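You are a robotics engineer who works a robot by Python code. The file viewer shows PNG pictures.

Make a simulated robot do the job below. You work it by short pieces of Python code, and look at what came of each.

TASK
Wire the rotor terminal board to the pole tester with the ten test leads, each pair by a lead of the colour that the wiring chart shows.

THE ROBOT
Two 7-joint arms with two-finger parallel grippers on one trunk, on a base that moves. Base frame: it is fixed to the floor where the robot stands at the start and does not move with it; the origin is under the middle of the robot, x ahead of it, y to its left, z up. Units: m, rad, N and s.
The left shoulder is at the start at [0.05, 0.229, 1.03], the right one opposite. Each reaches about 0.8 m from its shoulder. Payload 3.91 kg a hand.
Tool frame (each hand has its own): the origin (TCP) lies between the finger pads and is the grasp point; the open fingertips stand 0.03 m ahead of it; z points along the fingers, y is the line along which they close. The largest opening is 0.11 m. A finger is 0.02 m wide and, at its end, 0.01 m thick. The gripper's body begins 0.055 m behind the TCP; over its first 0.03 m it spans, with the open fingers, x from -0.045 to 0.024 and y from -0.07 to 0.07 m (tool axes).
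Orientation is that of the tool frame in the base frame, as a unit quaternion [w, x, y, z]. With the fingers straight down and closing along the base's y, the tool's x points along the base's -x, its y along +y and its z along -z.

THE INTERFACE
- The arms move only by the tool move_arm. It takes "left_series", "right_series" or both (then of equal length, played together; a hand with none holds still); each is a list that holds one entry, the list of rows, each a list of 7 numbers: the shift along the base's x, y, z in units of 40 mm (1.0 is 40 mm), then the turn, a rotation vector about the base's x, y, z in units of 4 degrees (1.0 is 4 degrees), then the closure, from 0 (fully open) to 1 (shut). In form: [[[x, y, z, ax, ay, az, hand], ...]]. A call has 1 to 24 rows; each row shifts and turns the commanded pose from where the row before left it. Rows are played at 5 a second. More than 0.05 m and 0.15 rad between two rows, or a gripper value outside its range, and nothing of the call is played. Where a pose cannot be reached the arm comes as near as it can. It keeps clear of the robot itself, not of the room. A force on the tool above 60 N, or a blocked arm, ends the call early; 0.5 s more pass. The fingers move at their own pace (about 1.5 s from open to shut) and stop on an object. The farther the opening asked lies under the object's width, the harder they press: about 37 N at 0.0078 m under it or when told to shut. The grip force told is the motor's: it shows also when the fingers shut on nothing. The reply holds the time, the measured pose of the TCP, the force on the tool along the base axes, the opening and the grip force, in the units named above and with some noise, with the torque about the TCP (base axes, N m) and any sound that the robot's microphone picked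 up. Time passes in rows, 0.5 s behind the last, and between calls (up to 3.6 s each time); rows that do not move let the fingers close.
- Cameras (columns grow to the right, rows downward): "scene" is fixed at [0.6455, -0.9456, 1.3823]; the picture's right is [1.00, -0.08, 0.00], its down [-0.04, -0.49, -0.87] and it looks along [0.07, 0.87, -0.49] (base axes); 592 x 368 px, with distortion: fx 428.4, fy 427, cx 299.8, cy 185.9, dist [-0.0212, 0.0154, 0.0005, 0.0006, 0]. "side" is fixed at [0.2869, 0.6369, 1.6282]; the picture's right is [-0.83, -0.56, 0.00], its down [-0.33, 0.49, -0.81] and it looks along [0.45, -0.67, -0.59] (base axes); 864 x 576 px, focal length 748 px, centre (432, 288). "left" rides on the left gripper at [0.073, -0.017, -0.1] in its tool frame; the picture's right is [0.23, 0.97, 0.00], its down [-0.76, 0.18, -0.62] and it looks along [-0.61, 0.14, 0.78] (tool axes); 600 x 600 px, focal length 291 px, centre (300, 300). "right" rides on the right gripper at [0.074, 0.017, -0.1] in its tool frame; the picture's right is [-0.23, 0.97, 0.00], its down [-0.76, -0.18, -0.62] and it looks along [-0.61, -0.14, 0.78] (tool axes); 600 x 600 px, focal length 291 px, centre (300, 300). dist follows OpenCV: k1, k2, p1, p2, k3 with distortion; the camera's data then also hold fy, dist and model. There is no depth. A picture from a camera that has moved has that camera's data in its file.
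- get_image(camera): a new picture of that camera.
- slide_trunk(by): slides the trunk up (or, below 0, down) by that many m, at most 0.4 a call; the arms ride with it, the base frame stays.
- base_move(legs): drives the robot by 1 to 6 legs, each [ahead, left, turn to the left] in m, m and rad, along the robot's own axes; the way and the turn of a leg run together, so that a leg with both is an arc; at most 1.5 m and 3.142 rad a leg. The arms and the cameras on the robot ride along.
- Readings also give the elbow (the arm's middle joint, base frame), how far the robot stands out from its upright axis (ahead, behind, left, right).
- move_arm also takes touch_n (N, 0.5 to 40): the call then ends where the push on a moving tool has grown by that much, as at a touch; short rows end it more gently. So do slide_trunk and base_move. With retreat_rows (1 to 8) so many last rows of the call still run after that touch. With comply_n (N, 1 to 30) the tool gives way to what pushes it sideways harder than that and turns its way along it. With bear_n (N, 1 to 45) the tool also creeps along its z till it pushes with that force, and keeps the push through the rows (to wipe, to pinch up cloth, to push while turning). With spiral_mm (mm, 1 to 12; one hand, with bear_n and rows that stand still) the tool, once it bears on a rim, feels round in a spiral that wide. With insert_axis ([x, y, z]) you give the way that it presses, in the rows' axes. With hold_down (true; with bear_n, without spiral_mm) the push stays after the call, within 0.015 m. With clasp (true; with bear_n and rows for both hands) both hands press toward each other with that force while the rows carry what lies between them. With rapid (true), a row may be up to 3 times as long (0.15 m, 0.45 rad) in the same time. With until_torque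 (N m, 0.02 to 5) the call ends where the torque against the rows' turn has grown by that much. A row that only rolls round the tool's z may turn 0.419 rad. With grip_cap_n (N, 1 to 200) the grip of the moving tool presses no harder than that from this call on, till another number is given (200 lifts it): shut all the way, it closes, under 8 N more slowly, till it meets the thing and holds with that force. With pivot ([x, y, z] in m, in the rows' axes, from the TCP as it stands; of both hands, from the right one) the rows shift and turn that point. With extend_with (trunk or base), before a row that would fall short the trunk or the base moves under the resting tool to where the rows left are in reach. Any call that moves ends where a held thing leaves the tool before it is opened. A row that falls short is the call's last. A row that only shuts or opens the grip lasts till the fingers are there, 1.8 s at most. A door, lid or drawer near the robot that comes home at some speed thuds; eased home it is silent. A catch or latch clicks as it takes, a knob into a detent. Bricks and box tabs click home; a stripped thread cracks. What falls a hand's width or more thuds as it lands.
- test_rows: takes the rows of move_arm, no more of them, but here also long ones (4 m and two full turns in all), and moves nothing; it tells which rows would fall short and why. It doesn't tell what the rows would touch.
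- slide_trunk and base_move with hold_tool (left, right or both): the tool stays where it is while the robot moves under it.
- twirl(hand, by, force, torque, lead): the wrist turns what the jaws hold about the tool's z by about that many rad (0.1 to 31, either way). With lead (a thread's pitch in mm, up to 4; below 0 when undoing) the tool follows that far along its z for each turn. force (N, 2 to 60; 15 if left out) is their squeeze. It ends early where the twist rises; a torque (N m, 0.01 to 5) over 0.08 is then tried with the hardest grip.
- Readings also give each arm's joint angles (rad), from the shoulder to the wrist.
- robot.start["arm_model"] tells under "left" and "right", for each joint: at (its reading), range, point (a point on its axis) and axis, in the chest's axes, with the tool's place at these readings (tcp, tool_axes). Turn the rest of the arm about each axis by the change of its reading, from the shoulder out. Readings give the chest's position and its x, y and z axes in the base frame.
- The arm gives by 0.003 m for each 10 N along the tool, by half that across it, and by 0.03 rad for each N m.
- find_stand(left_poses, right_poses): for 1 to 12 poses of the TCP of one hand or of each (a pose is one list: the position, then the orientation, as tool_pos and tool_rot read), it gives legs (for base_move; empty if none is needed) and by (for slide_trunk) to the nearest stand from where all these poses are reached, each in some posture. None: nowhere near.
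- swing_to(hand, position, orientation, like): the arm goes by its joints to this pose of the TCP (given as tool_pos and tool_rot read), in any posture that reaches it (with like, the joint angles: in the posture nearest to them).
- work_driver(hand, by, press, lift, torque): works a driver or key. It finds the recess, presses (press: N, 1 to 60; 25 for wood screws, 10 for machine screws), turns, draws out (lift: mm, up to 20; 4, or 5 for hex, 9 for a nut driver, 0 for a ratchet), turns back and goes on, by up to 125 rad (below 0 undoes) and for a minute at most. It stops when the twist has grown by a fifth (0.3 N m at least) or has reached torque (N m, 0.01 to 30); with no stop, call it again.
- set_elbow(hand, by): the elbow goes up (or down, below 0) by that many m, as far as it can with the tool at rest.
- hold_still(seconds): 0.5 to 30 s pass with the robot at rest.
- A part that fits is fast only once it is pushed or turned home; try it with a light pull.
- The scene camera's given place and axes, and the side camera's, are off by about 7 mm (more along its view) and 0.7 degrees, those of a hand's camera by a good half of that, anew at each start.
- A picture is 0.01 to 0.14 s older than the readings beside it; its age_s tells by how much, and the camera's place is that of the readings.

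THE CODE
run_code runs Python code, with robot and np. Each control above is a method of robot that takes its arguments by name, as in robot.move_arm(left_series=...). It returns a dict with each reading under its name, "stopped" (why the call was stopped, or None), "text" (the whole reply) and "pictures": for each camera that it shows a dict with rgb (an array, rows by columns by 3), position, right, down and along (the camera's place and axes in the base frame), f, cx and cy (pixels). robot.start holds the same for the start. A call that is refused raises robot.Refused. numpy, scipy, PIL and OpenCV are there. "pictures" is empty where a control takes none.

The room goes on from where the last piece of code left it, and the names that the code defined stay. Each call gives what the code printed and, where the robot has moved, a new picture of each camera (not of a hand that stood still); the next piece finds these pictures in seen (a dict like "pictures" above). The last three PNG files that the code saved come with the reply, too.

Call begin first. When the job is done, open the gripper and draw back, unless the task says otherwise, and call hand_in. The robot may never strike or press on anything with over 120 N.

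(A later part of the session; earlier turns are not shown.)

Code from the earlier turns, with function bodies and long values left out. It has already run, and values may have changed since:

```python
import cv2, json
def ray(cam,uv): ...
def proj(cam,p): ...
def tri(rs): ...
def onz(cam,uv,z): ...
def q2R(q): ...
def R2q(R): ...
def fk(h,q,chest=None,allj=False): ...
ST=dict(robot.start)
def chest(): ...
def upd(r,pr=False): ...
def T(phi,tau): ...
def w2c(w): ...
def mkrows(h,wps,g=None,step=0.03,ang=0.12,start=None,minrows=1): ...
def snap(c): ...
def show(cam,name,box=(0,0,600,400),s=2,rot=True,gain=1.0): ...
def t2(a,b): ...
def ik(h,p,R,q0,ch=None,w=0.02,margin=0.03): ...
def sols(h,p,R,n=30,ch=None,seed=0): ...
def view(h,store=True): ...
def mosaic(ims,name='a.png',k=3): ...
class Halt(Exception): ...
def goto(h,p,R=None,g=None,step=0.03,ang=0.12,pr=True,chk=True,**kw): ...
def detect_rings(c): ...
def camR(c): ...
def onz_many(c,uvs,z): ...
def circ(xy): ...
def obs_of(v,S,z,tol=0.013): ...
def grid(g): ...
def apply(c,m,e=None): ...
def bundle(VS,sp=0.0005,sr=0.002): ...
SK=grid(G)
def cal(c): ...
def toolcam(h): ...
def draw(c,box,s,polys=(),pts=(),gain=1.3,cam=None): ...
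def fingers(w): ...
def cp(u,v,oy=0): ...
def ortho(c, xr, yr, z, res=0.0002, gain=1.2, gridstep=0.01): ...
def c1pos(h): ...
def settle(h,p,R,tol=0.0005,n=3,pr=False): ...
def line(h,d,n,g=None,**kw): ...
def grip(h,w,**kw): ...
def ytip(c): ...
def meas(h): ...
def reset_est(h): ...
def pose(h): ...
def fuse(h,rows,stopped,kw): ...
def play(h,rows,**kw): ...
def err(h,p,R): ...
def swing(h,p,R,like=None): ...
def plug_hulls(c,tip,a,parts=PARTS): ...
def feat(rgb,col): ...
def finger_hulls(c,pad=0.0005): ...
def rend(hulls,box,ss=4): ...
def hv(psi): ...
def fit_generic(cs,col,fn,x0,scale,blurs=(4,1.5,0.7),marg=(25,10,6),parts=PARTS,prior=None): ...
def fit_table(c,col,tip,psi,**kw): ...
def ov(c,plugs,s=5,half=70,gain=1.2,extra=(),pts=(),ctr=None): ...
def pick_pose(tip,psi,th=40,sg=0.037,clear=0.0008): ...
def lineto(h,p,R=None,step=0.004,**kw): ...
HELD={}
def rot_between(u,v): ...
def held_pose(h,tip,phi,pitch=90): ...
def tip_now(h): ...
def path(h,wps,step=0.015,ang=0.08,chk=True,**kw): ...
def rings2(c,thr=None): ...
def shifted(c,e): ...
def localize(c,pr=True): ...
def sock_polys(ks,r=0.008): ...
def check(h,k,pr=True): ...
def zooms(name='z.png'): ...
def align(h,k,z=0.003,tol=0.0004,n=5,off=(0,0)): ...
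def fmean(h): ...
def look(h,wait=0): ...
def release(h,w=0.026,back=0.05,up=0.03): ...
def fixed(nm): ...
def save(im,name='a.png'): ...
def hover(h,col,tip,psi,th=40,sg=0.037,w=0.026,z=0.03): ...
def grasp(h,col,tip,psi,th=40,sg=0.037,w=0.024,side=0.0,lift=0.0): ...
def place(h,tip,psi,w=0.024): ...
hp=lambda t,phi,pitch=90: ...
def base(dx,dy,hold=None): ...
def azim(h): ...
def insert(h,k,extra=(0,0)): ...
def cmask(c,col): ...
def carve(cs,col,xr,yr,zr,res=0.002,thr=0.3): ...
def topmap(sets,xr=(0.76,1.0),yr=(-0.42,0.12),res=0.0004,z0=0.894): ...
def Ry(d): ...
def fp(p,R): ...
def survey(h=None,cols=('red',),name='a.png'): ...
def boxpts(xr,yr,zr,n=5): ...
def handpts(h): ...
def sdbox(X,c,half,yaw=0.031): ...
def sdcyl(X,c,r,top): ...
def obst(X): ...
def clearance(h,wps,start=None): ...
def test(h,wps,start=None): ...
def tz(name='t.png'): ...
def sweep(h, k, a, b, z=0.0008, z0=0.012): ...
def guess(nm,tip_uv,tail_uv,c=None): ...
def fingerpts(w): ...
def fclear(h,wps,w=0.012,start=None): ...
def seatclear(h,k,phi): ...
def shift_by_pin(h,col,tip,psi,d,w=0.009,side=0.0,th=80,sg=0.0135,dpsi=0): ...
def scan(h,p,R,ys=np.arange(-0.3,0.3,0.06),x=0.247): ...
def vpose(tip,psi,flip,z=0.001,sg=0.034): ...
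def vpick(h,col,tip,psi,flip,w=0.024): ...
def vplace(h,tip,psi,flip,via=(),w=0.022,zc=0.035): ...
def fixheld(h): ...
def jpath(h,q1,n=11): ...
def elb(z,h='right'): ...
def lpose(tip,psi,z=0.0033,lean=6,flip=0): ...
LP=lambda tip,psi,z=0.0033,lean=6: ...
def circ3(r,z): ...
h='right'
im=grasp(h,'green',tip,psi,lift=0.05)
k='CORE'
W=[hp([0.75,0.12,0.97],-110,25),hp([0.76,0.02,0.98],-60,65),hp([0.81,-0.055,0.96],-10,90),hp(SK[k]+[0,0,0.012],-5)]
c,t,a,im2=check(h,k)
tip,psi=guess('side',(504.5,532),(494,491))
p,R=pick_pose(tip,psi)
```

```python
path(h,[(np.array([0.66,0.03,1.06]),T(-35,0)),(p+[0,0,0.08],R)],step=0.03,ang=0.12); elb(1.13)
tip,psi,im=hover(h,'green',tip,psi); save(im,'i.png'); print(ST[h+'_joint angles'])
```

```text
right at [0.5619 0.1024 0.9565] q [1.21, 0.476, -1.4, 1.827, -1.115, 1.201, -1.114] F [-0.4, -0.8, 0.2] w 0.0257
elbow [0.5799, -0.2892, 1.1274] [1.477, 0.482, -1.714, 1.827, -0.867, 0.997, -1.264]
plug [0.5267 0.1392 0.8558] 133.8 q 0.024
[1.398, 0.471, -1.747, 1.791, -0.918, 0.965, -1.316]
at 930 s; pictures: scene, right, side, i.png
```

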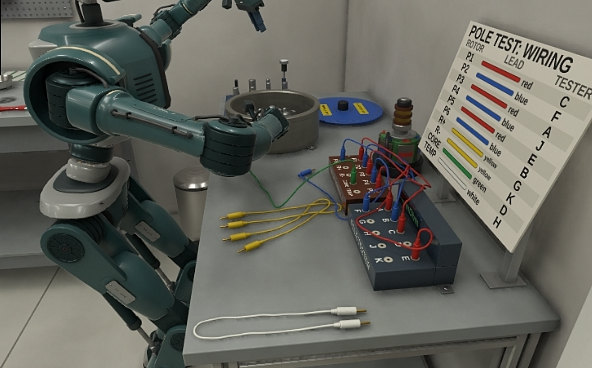

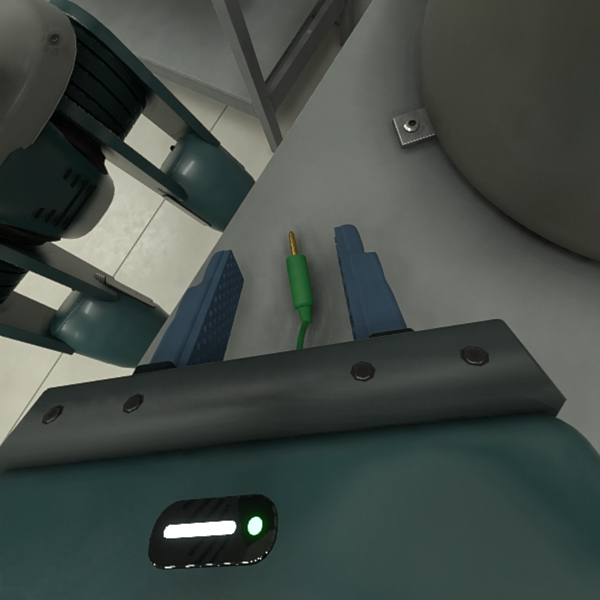

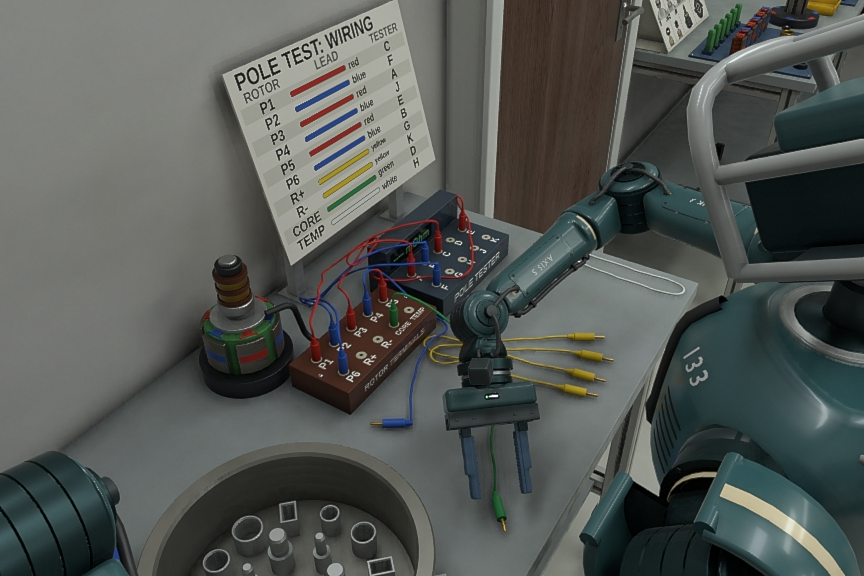

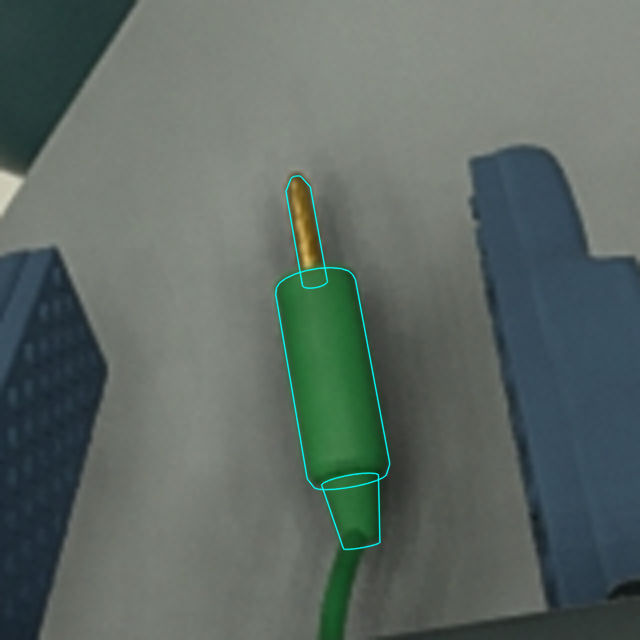

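```python
im=grasp(h,'green',tip,psi,lift=0.05); fixheld(h); save(im,'i.png')
k='D'
W1=[hp([0.62,0.08,1.0],-46,30),hp([0.76,0.0,1.15],-30,75),hp([0.89,-0.08,1.23],-10,90)]
W2=[hp([0.925,-0.2,1.18],0,90),hp([0.925,-0.29,1.06],0,90),hp(SK[k]+[0,0,0.085],0)]
print(test(h,W1+W2))
path(h,W1,step=0.015); tz()
```

```text
held {'tip': array([0.0187, 0.0001, 0.0557]), 'a': array([0.6399, 0.001 , 0.7685]), 'col': 'green'} w 0.0116 q 0.006 c1 height 0.7 F [-0.9, -1.0, 3.2]
every row is in reach
right at [ 0.8694 -0.0757  1.2834] q [2.236, 0.316, -1.792, 1.086, -1.566, 1.436, -2.227] F [-0.5, 0.3, -0.4] w 0.0116
at 946 s; pictures: scene, right, side, i.png, t.png
```

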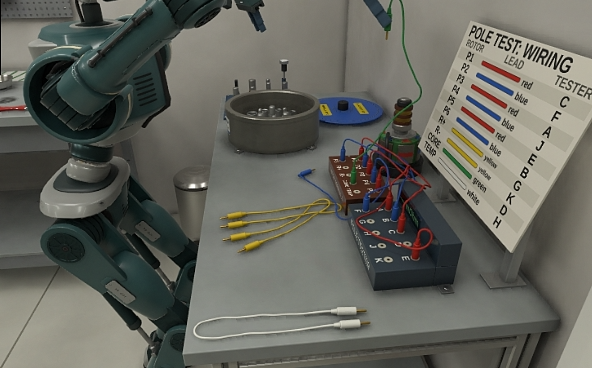

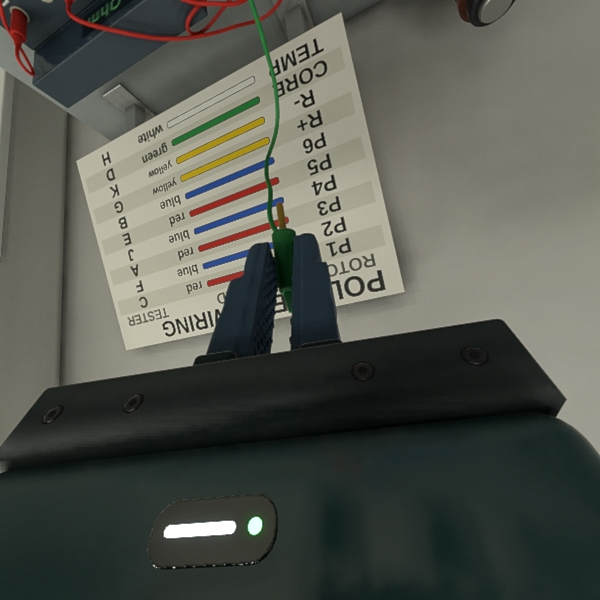

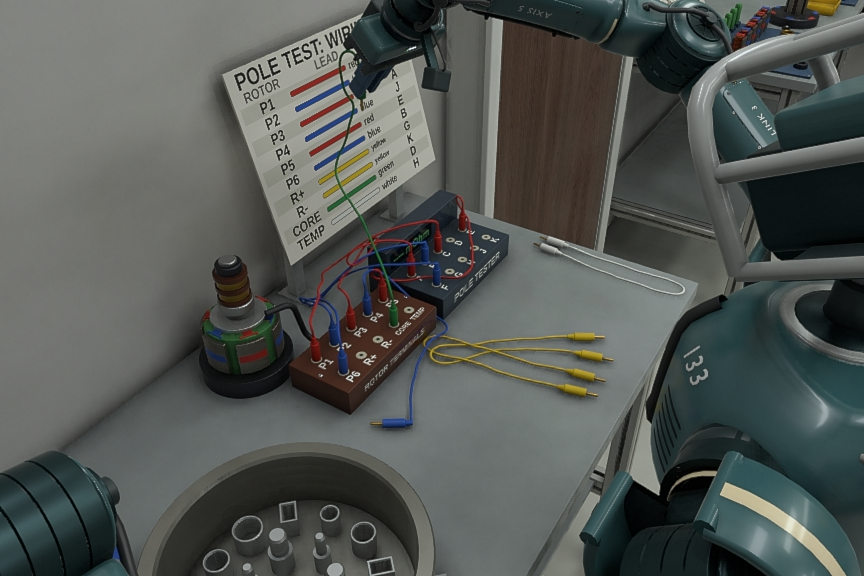

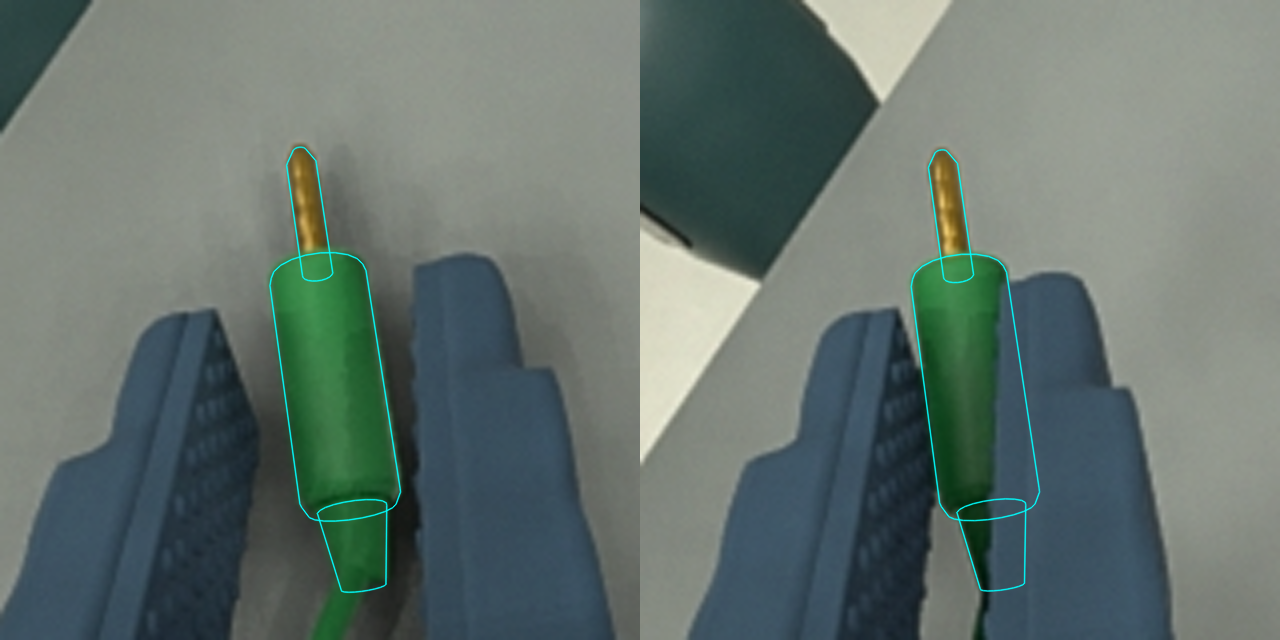

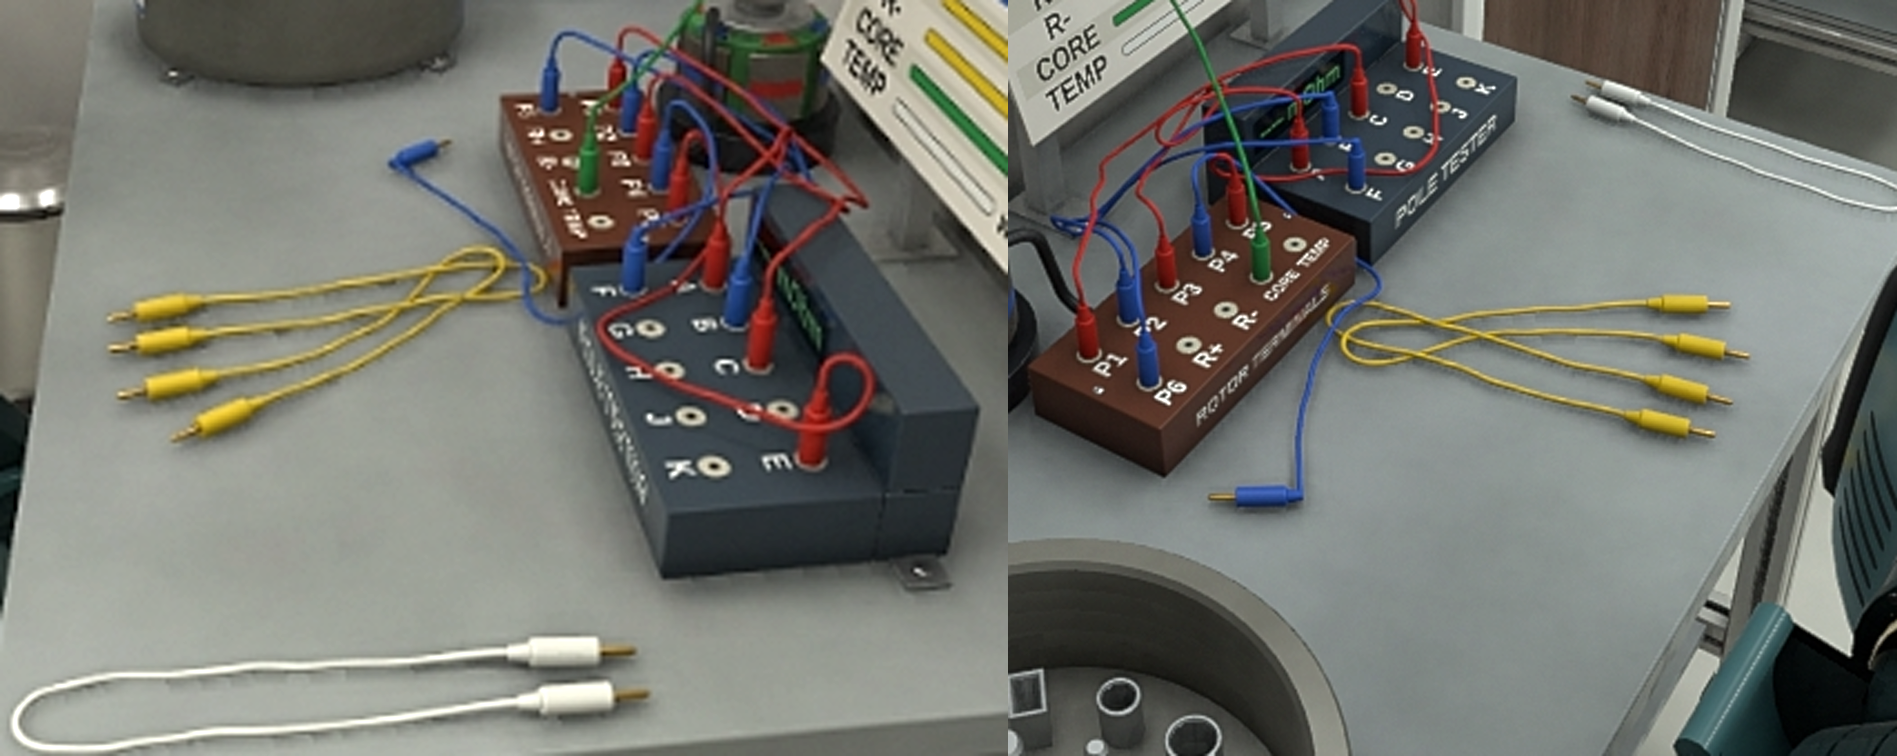

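```python
path(h,W2,step=0.012); c,t,a,im2=check(h,k); save(im2,'i.png'); zooms()
```

```text
right at [ 0.8806 -0.3142  1.0339] q [1.866, 0.991, -1.913, 1.433, -1.737, 0.88, -2.602] F [-0.3, -0.4, -0.3] w 0.0116
loc ['D'] d mm [ 0.6 -0.4  0.5] deg [-0.01 -0.01 -0.  ] rms px 0.01
tip-socket mm [ 0.8  0.  85.7] axis [-0.002 -0.002 -1.   ] F [-0.3, -0.4, -0.3] w 0.0116
at 954 s; pictures: scene, right, side, i.png, z.png
```

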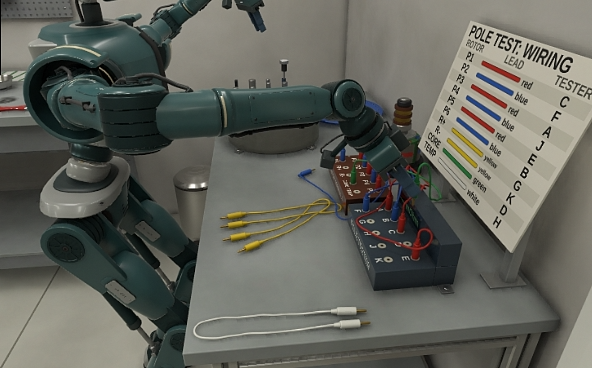

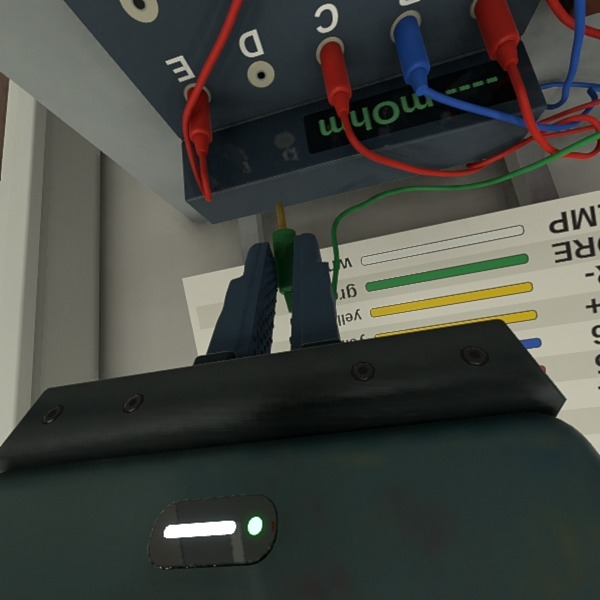

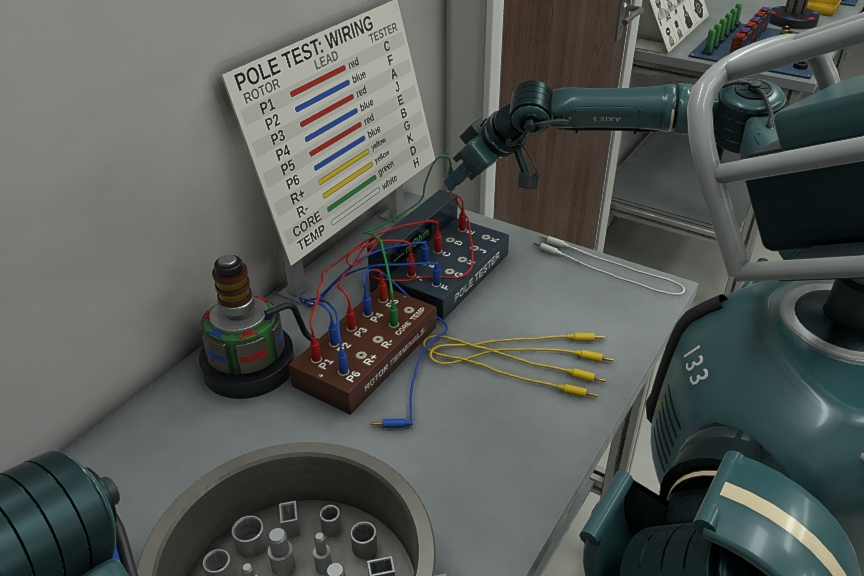

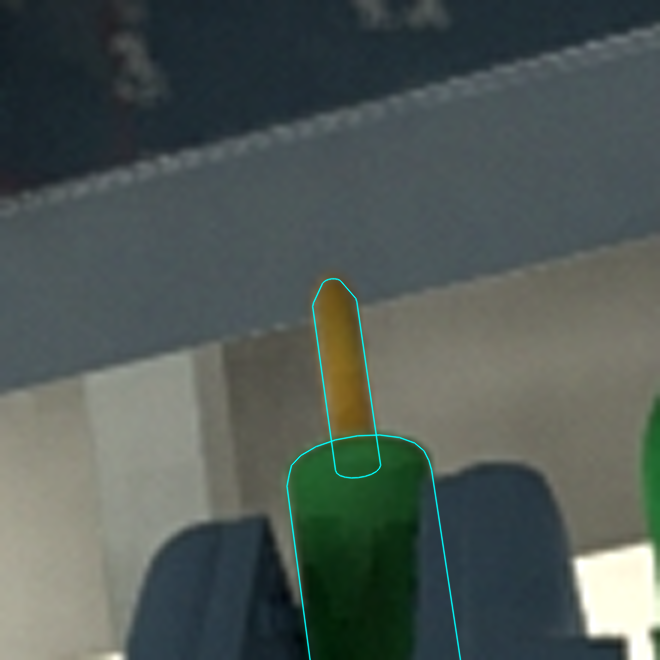

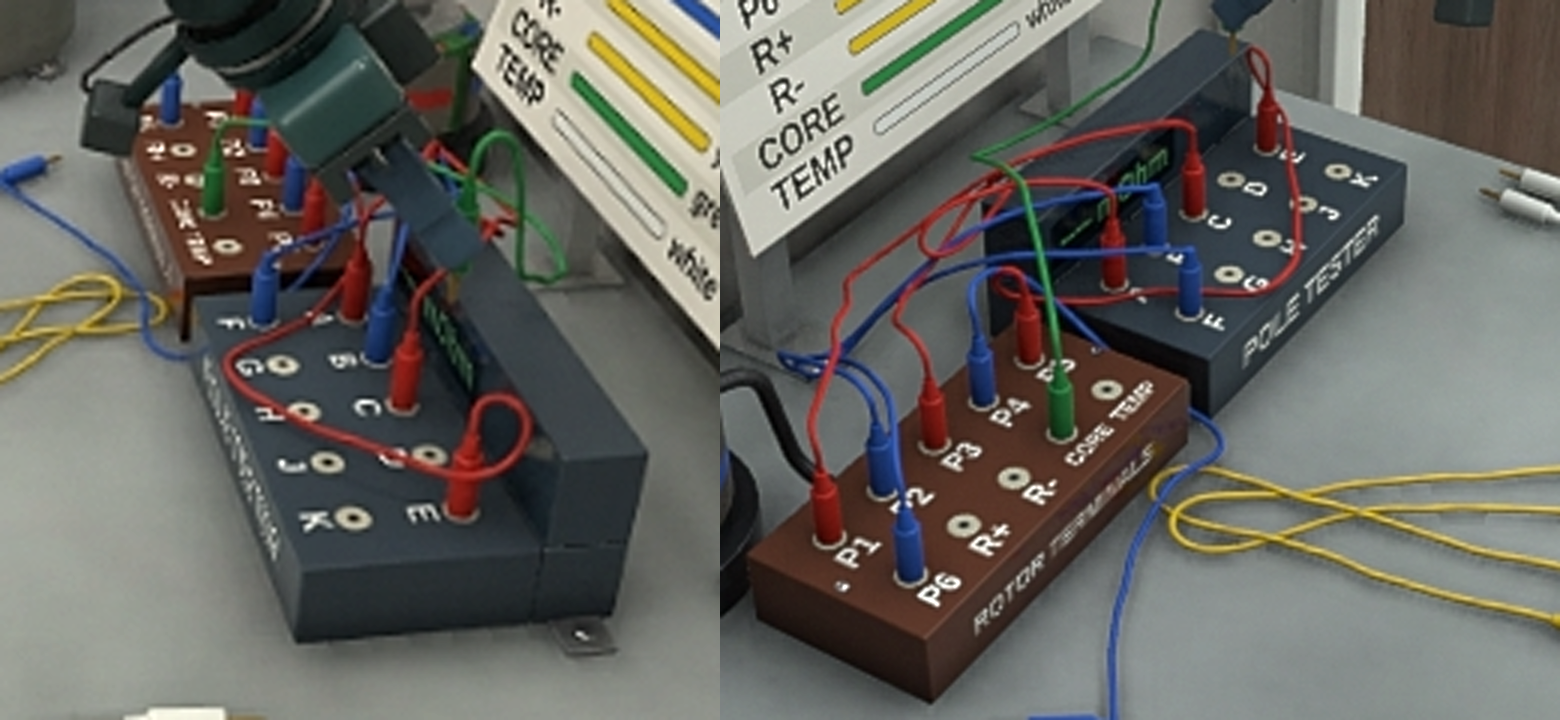

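```python
path(h,[hp(SK[k]+[0,0,0.012],0)],step=0.006,touch_n=4)
c,t,a,im2=check(h,k)
insert(h,k)
```

```text
right at [ 0.8797 -0.3147  0.9605] q [1.723, 0.991, -1.943, 1.435, -1.852, 0.726, -2.512] F [-1.4, 0.4, 0.4] w 0.0116
loc ['D', 'H', 'J', 'K'] d mm [ 0.1 -0.3 -0.2] deg [-0.02 -0.05  0.01] rms px 0.11
tip-socket mm [-0.4 -0.4 11.7] axis [ 0.002  0.    -1.   ] F [-1.4, 0.4, 0.4] w 0.0116
  tip-target [-1.4 -0.1  8.7]
  tip-target [ 0.2 -0.2 -0.1]
  entry [ 1.3 -0.3 -3.5] [1.2, 0.6, 0.2]
   >> heard: snap
  end [  1.3  -0.2 -18.3] along/lat 1.3 -0.2 F [-3.  -0.6 16.6] snap True steps 13
at 969 s; pictures: scene, right, side, i.png
```

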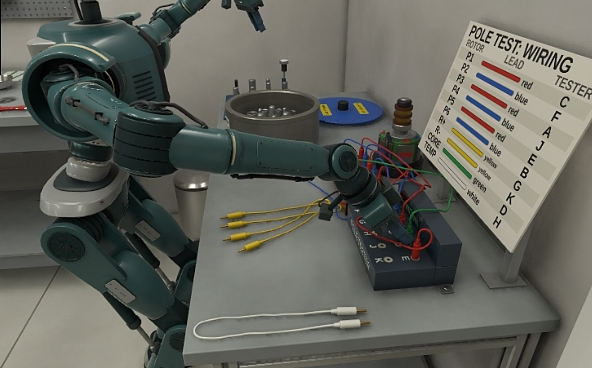

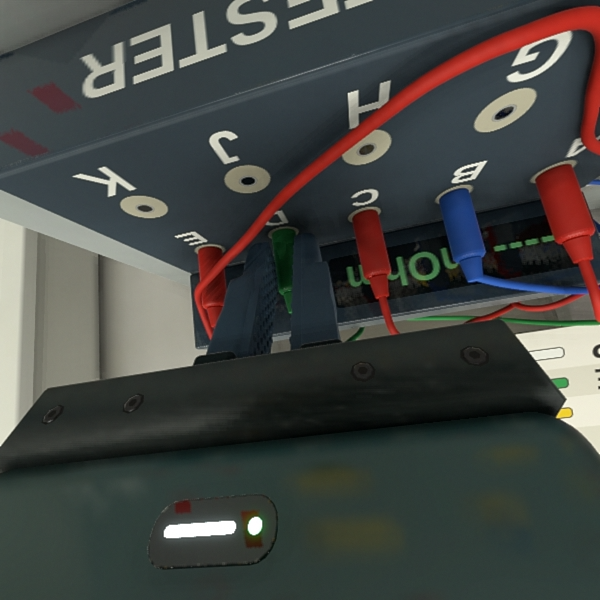

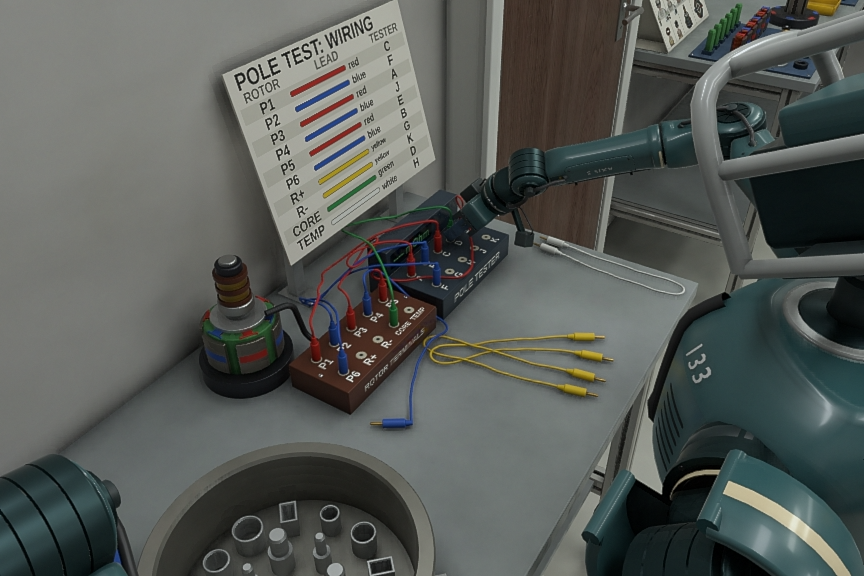

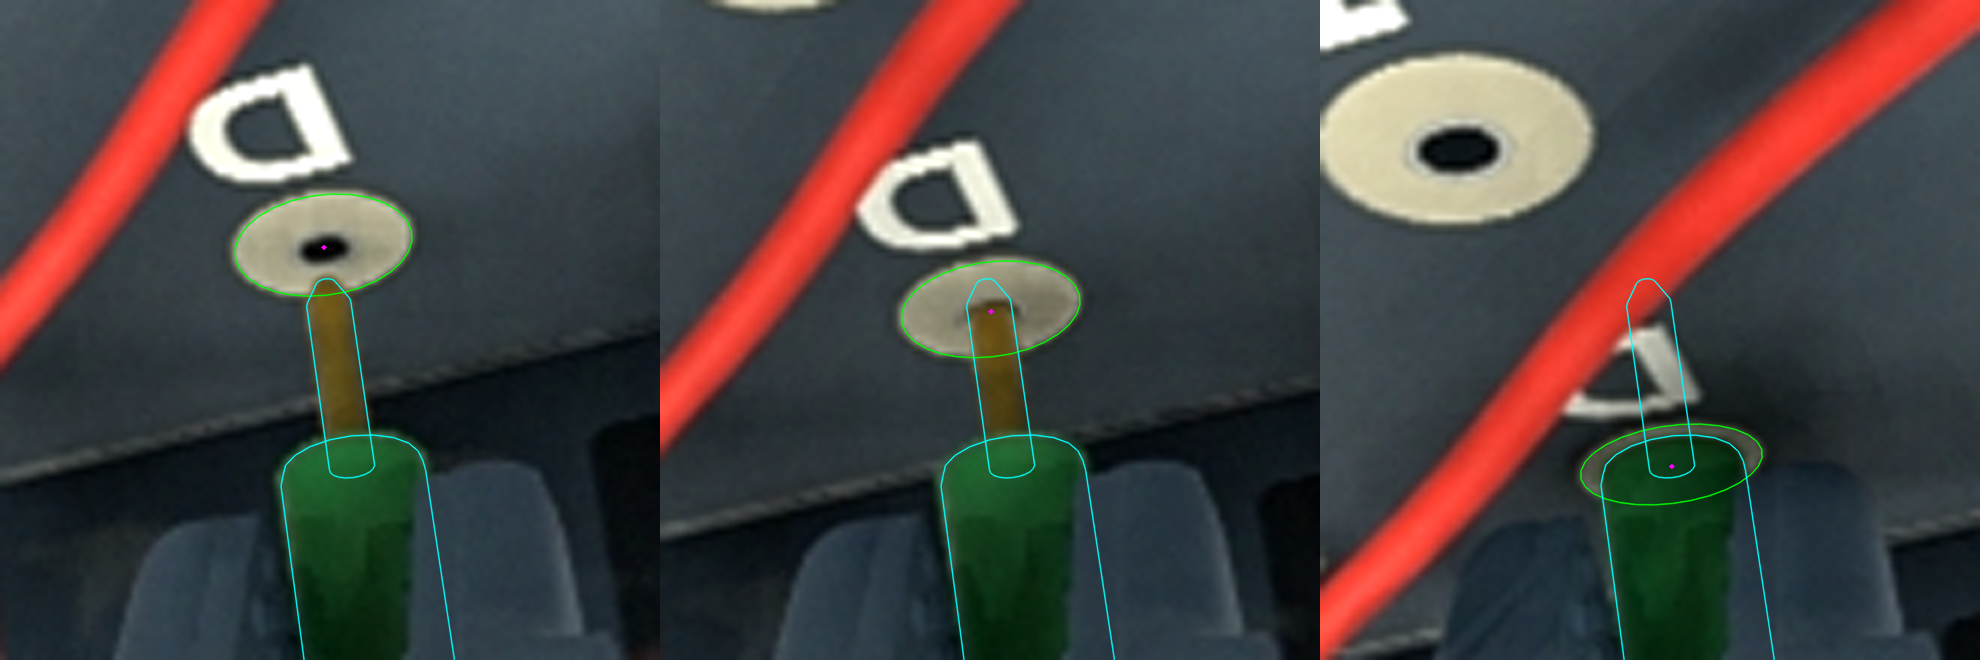

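```python
release(h,up=0.05)
path(h,[(np.array([0.87,-0.16,1.06]),T(0,25))],step=0.025)
c=localize(look(h,0.5))[0]; save(cv2.resize(np.clip(c['rgb'][0:300,60:540]*1.3,0,255).astype(np.uint8),None,fx=3,fy=3,interpolation=cv2.INTER_CUBIC),'a.png')
Xs=survey(h,('red','blue'),'b.png')
```

```text
unloaded [0.5, 0.2, -0.6]
right at [ 0.87   -0.1611  1.0601] q [1.911, 0.639, -1.854, 1.361, -1.58, 1.223, -2.405] F [0.8, 0.7, -0.5] w 0.0266
loc ['G', 'H'] d mm [ 0.5 -0.4  0.7] deg [-0.02 -0.01 -0.01] rms px 0.04
at 978 s; pictures: scene, right, side, a.png, b.png
```

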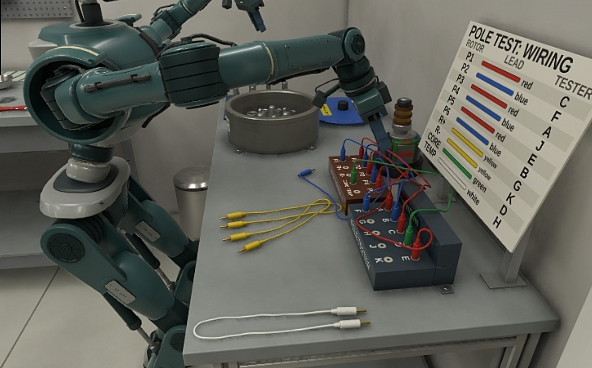

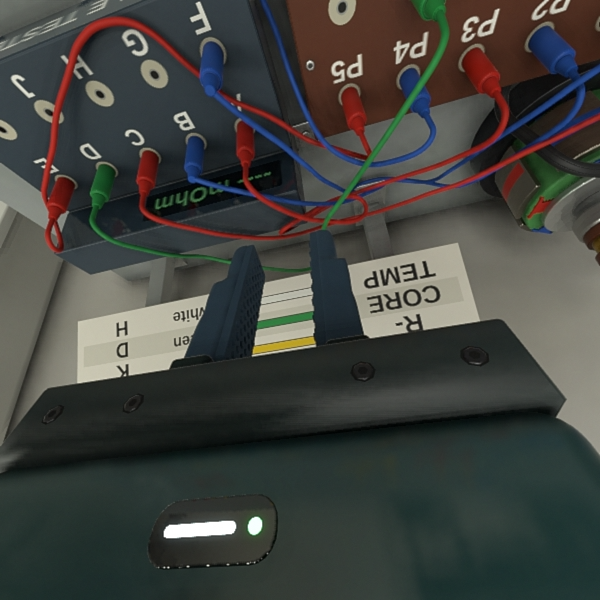

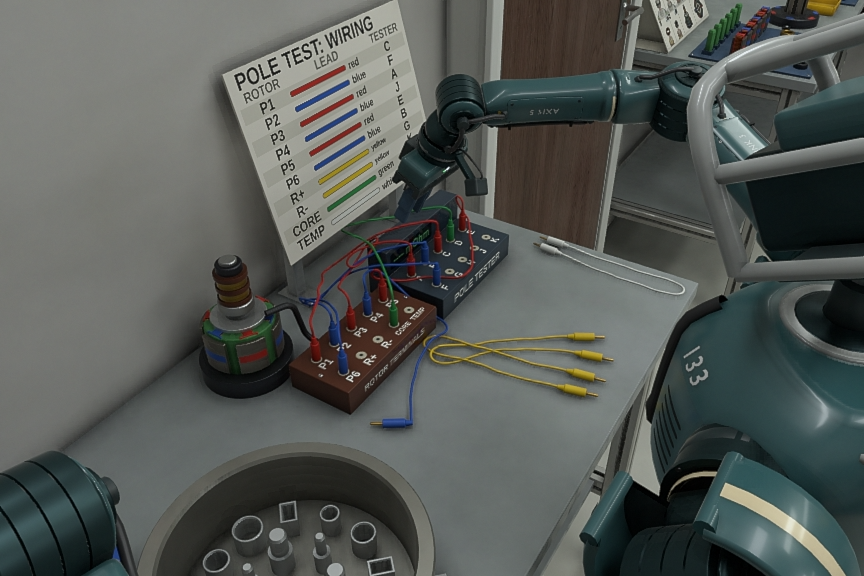

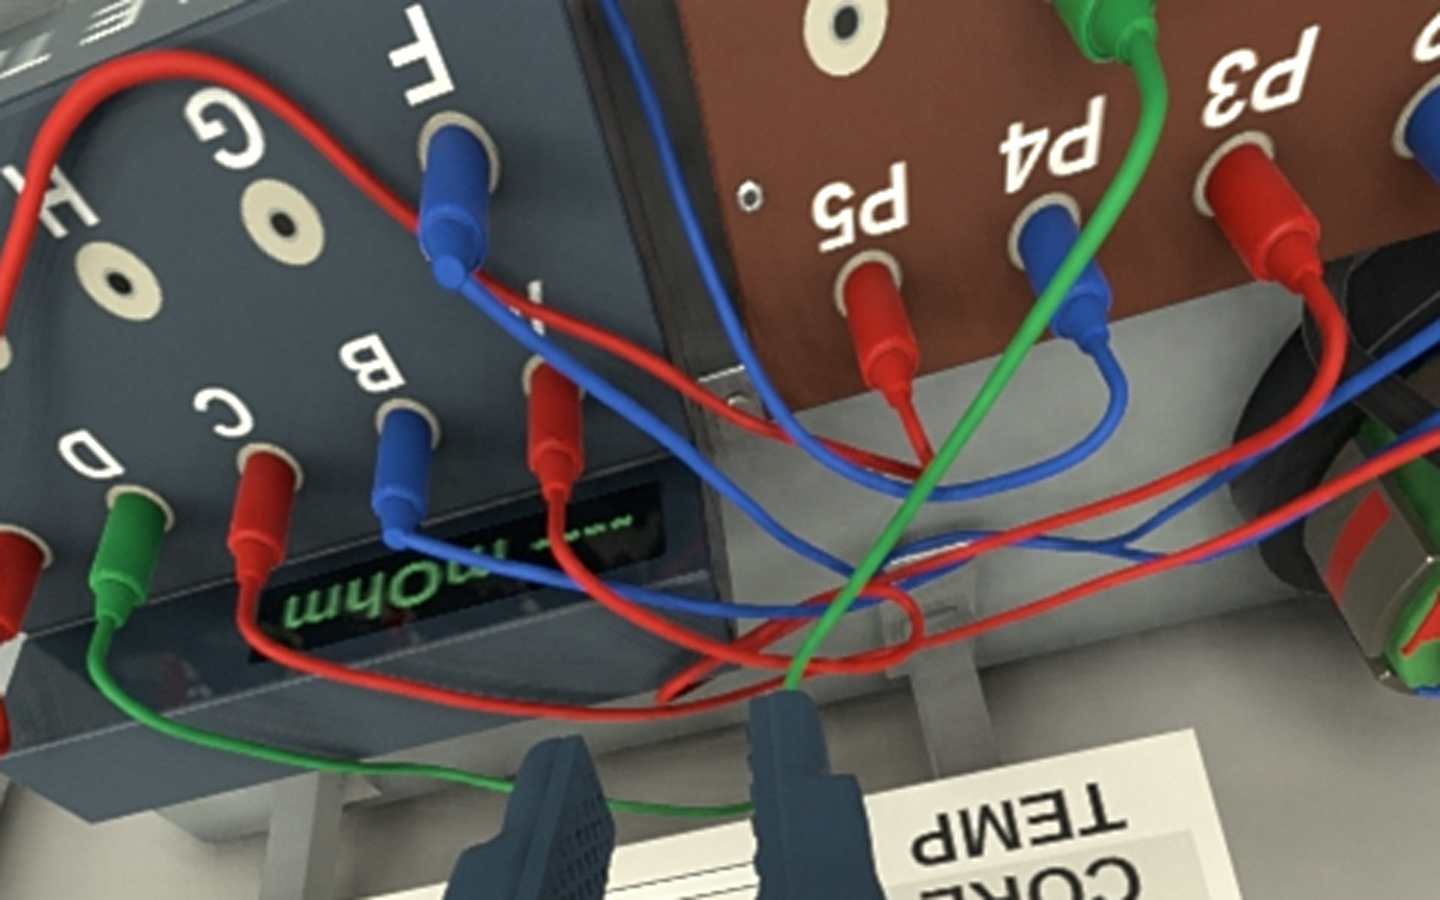

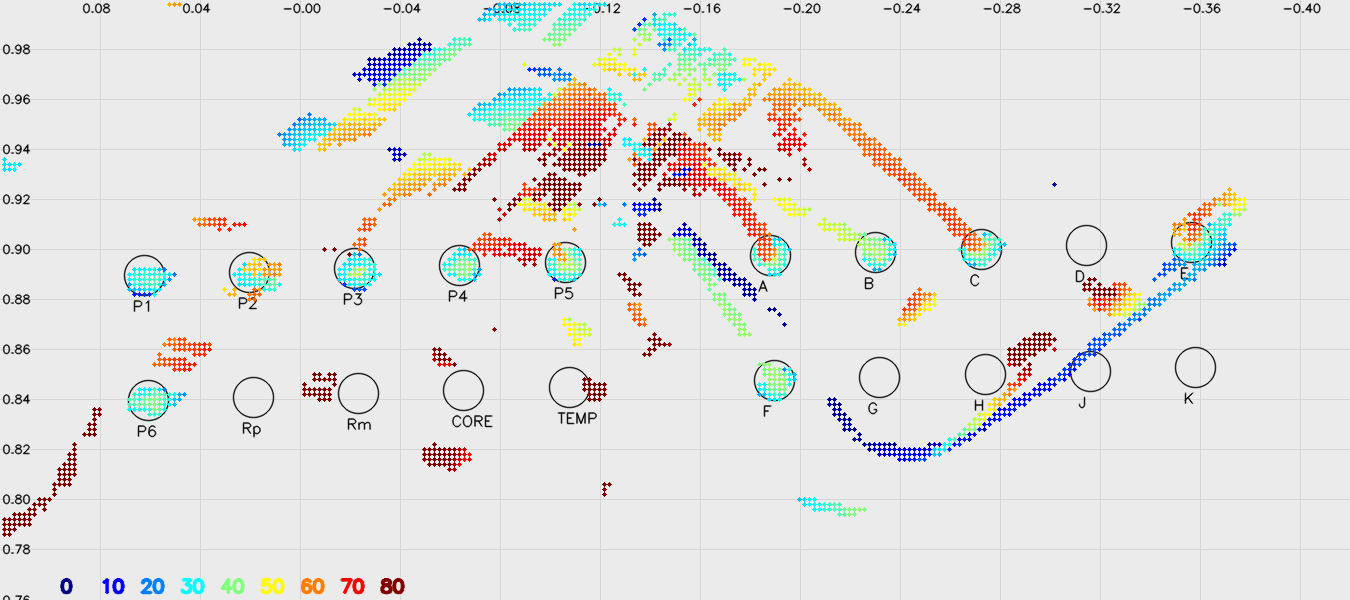

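```python
tip,psi=guess('side',(370,424),(411,423))
p,R=pick_pose(tip,psi); print(clearance(h,[(p,R)],(p+[0,0,0.08],R)))
path(h,[(np.array([0.74,-0.06,1.08]),T(-50,0)),(np.array([0.70,0.0,1.04]),T(-110,-25)),(p+[0,0,0.08],R)],step=0.03,ang=0.12); elb(1.15)
tip,psi,im=hover(h,'blue',tip,psi); save(im,'i.png'); print(ST[h+'_joint angles'],test(h,[pick_pose(tip,psi)]))
```

```text
guess [0.7687 0.0927 0.8558] 35.56052936395719 0.057130499576292765
(0.0286, 'table', 0)
right at [0.7265 0.0613 0.9581] q [1.695, 0.531, -1.941, 2.063, -2.546, 0.859, 1.395] F [0.3, 1.1, 0.3] w 0.0266
elbow [0.5702, -0.3137, 1.1531] [1.6, 0.555, -1.847, 2.061, -2.546, 0.902, 1.307]
plug [0.7715 0.0914 0.8558] 35.7 q 0.043
[1.461, 0.541, -1.864, 2.004, -2.691, 0.876, 1.333] every row is in reach
at 987 s; pictures: scene, right, side, i.png
```

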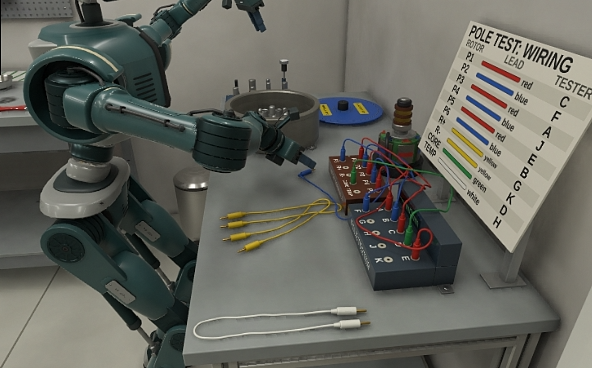

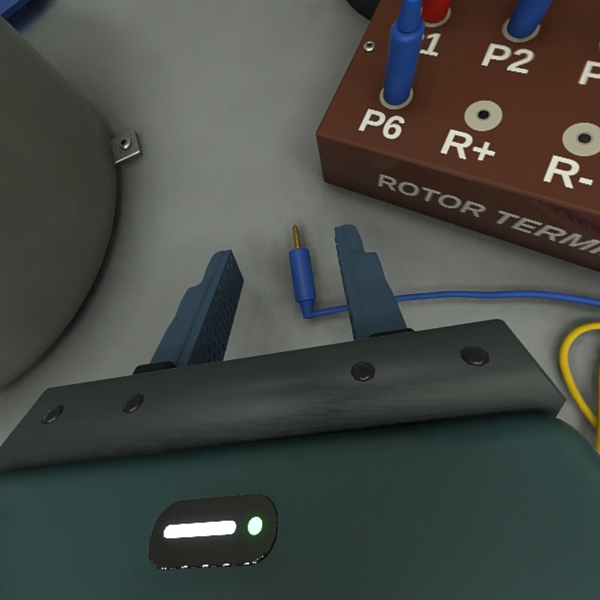

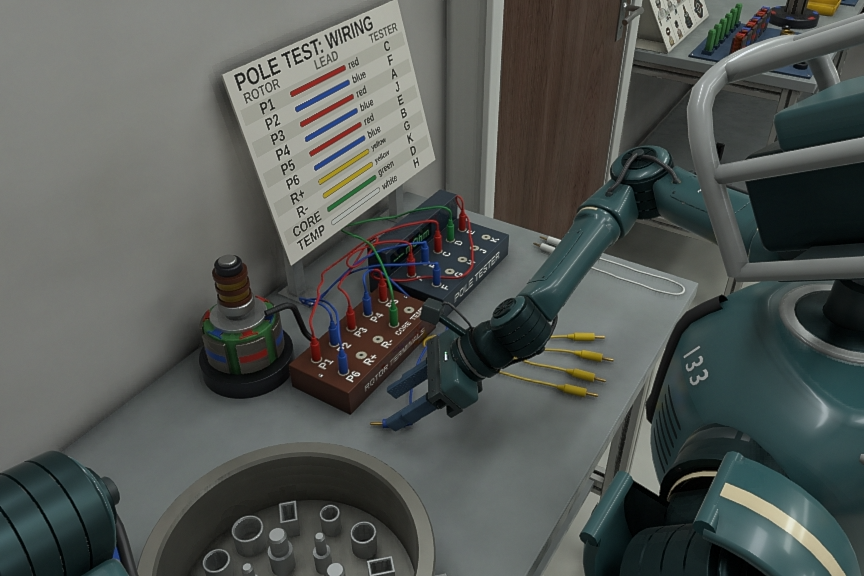

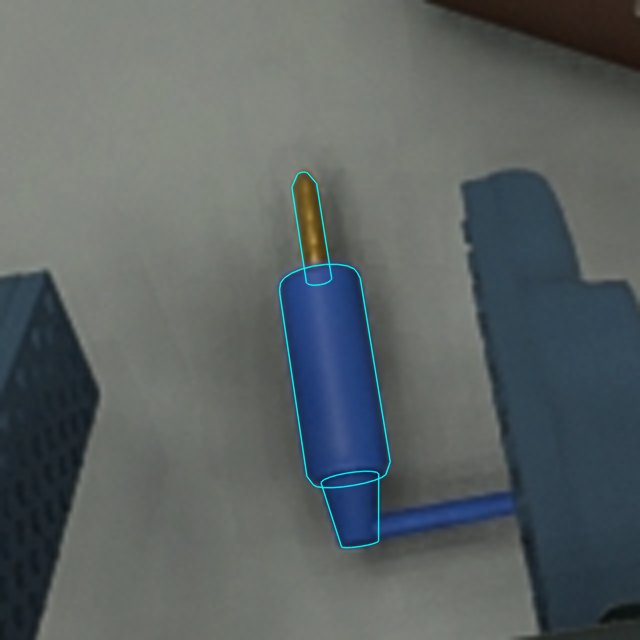

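```python
im=grasp(h,'blue',tip,psi,lift=0.05); fixheld(h); save(im,'i.png')
k='J'
W1=[hp([0.74,0.03,0.97],-130,25),hp([0.76,-0.08,1.08],-70,65),hp([0.87,-0.15,1.21],-15,90)]
W2=[hp([0.925,-0.22,1.18],0,90),hp([0.92,-0.29,1.08],0,90),hp(SK[k]+[0,0,0.085],0)]
print(test(h,W1+W2))
path(h,W1,step=0.015); tz()
```

```text
held {'tip': array([0.0186, 0.0003, 0.0551]), 'a': array([0.6435, 0.0048, 0.7654]), 'col': 'blue'} w 0.0115 q 0.025 c1 height 0.6 F [-0.4, 0.1, 1.1]
every row is in reach
right at [ 0.8499 -0.1448  1.2641] q [2.243, 0.52, -1.784, 1.292, -1.637, 1.475, -2.15] F [0.5, 0.0, -0.6] w 0.0115
at 1002 s; pictures: scene, right, side, i.png, t.png
```

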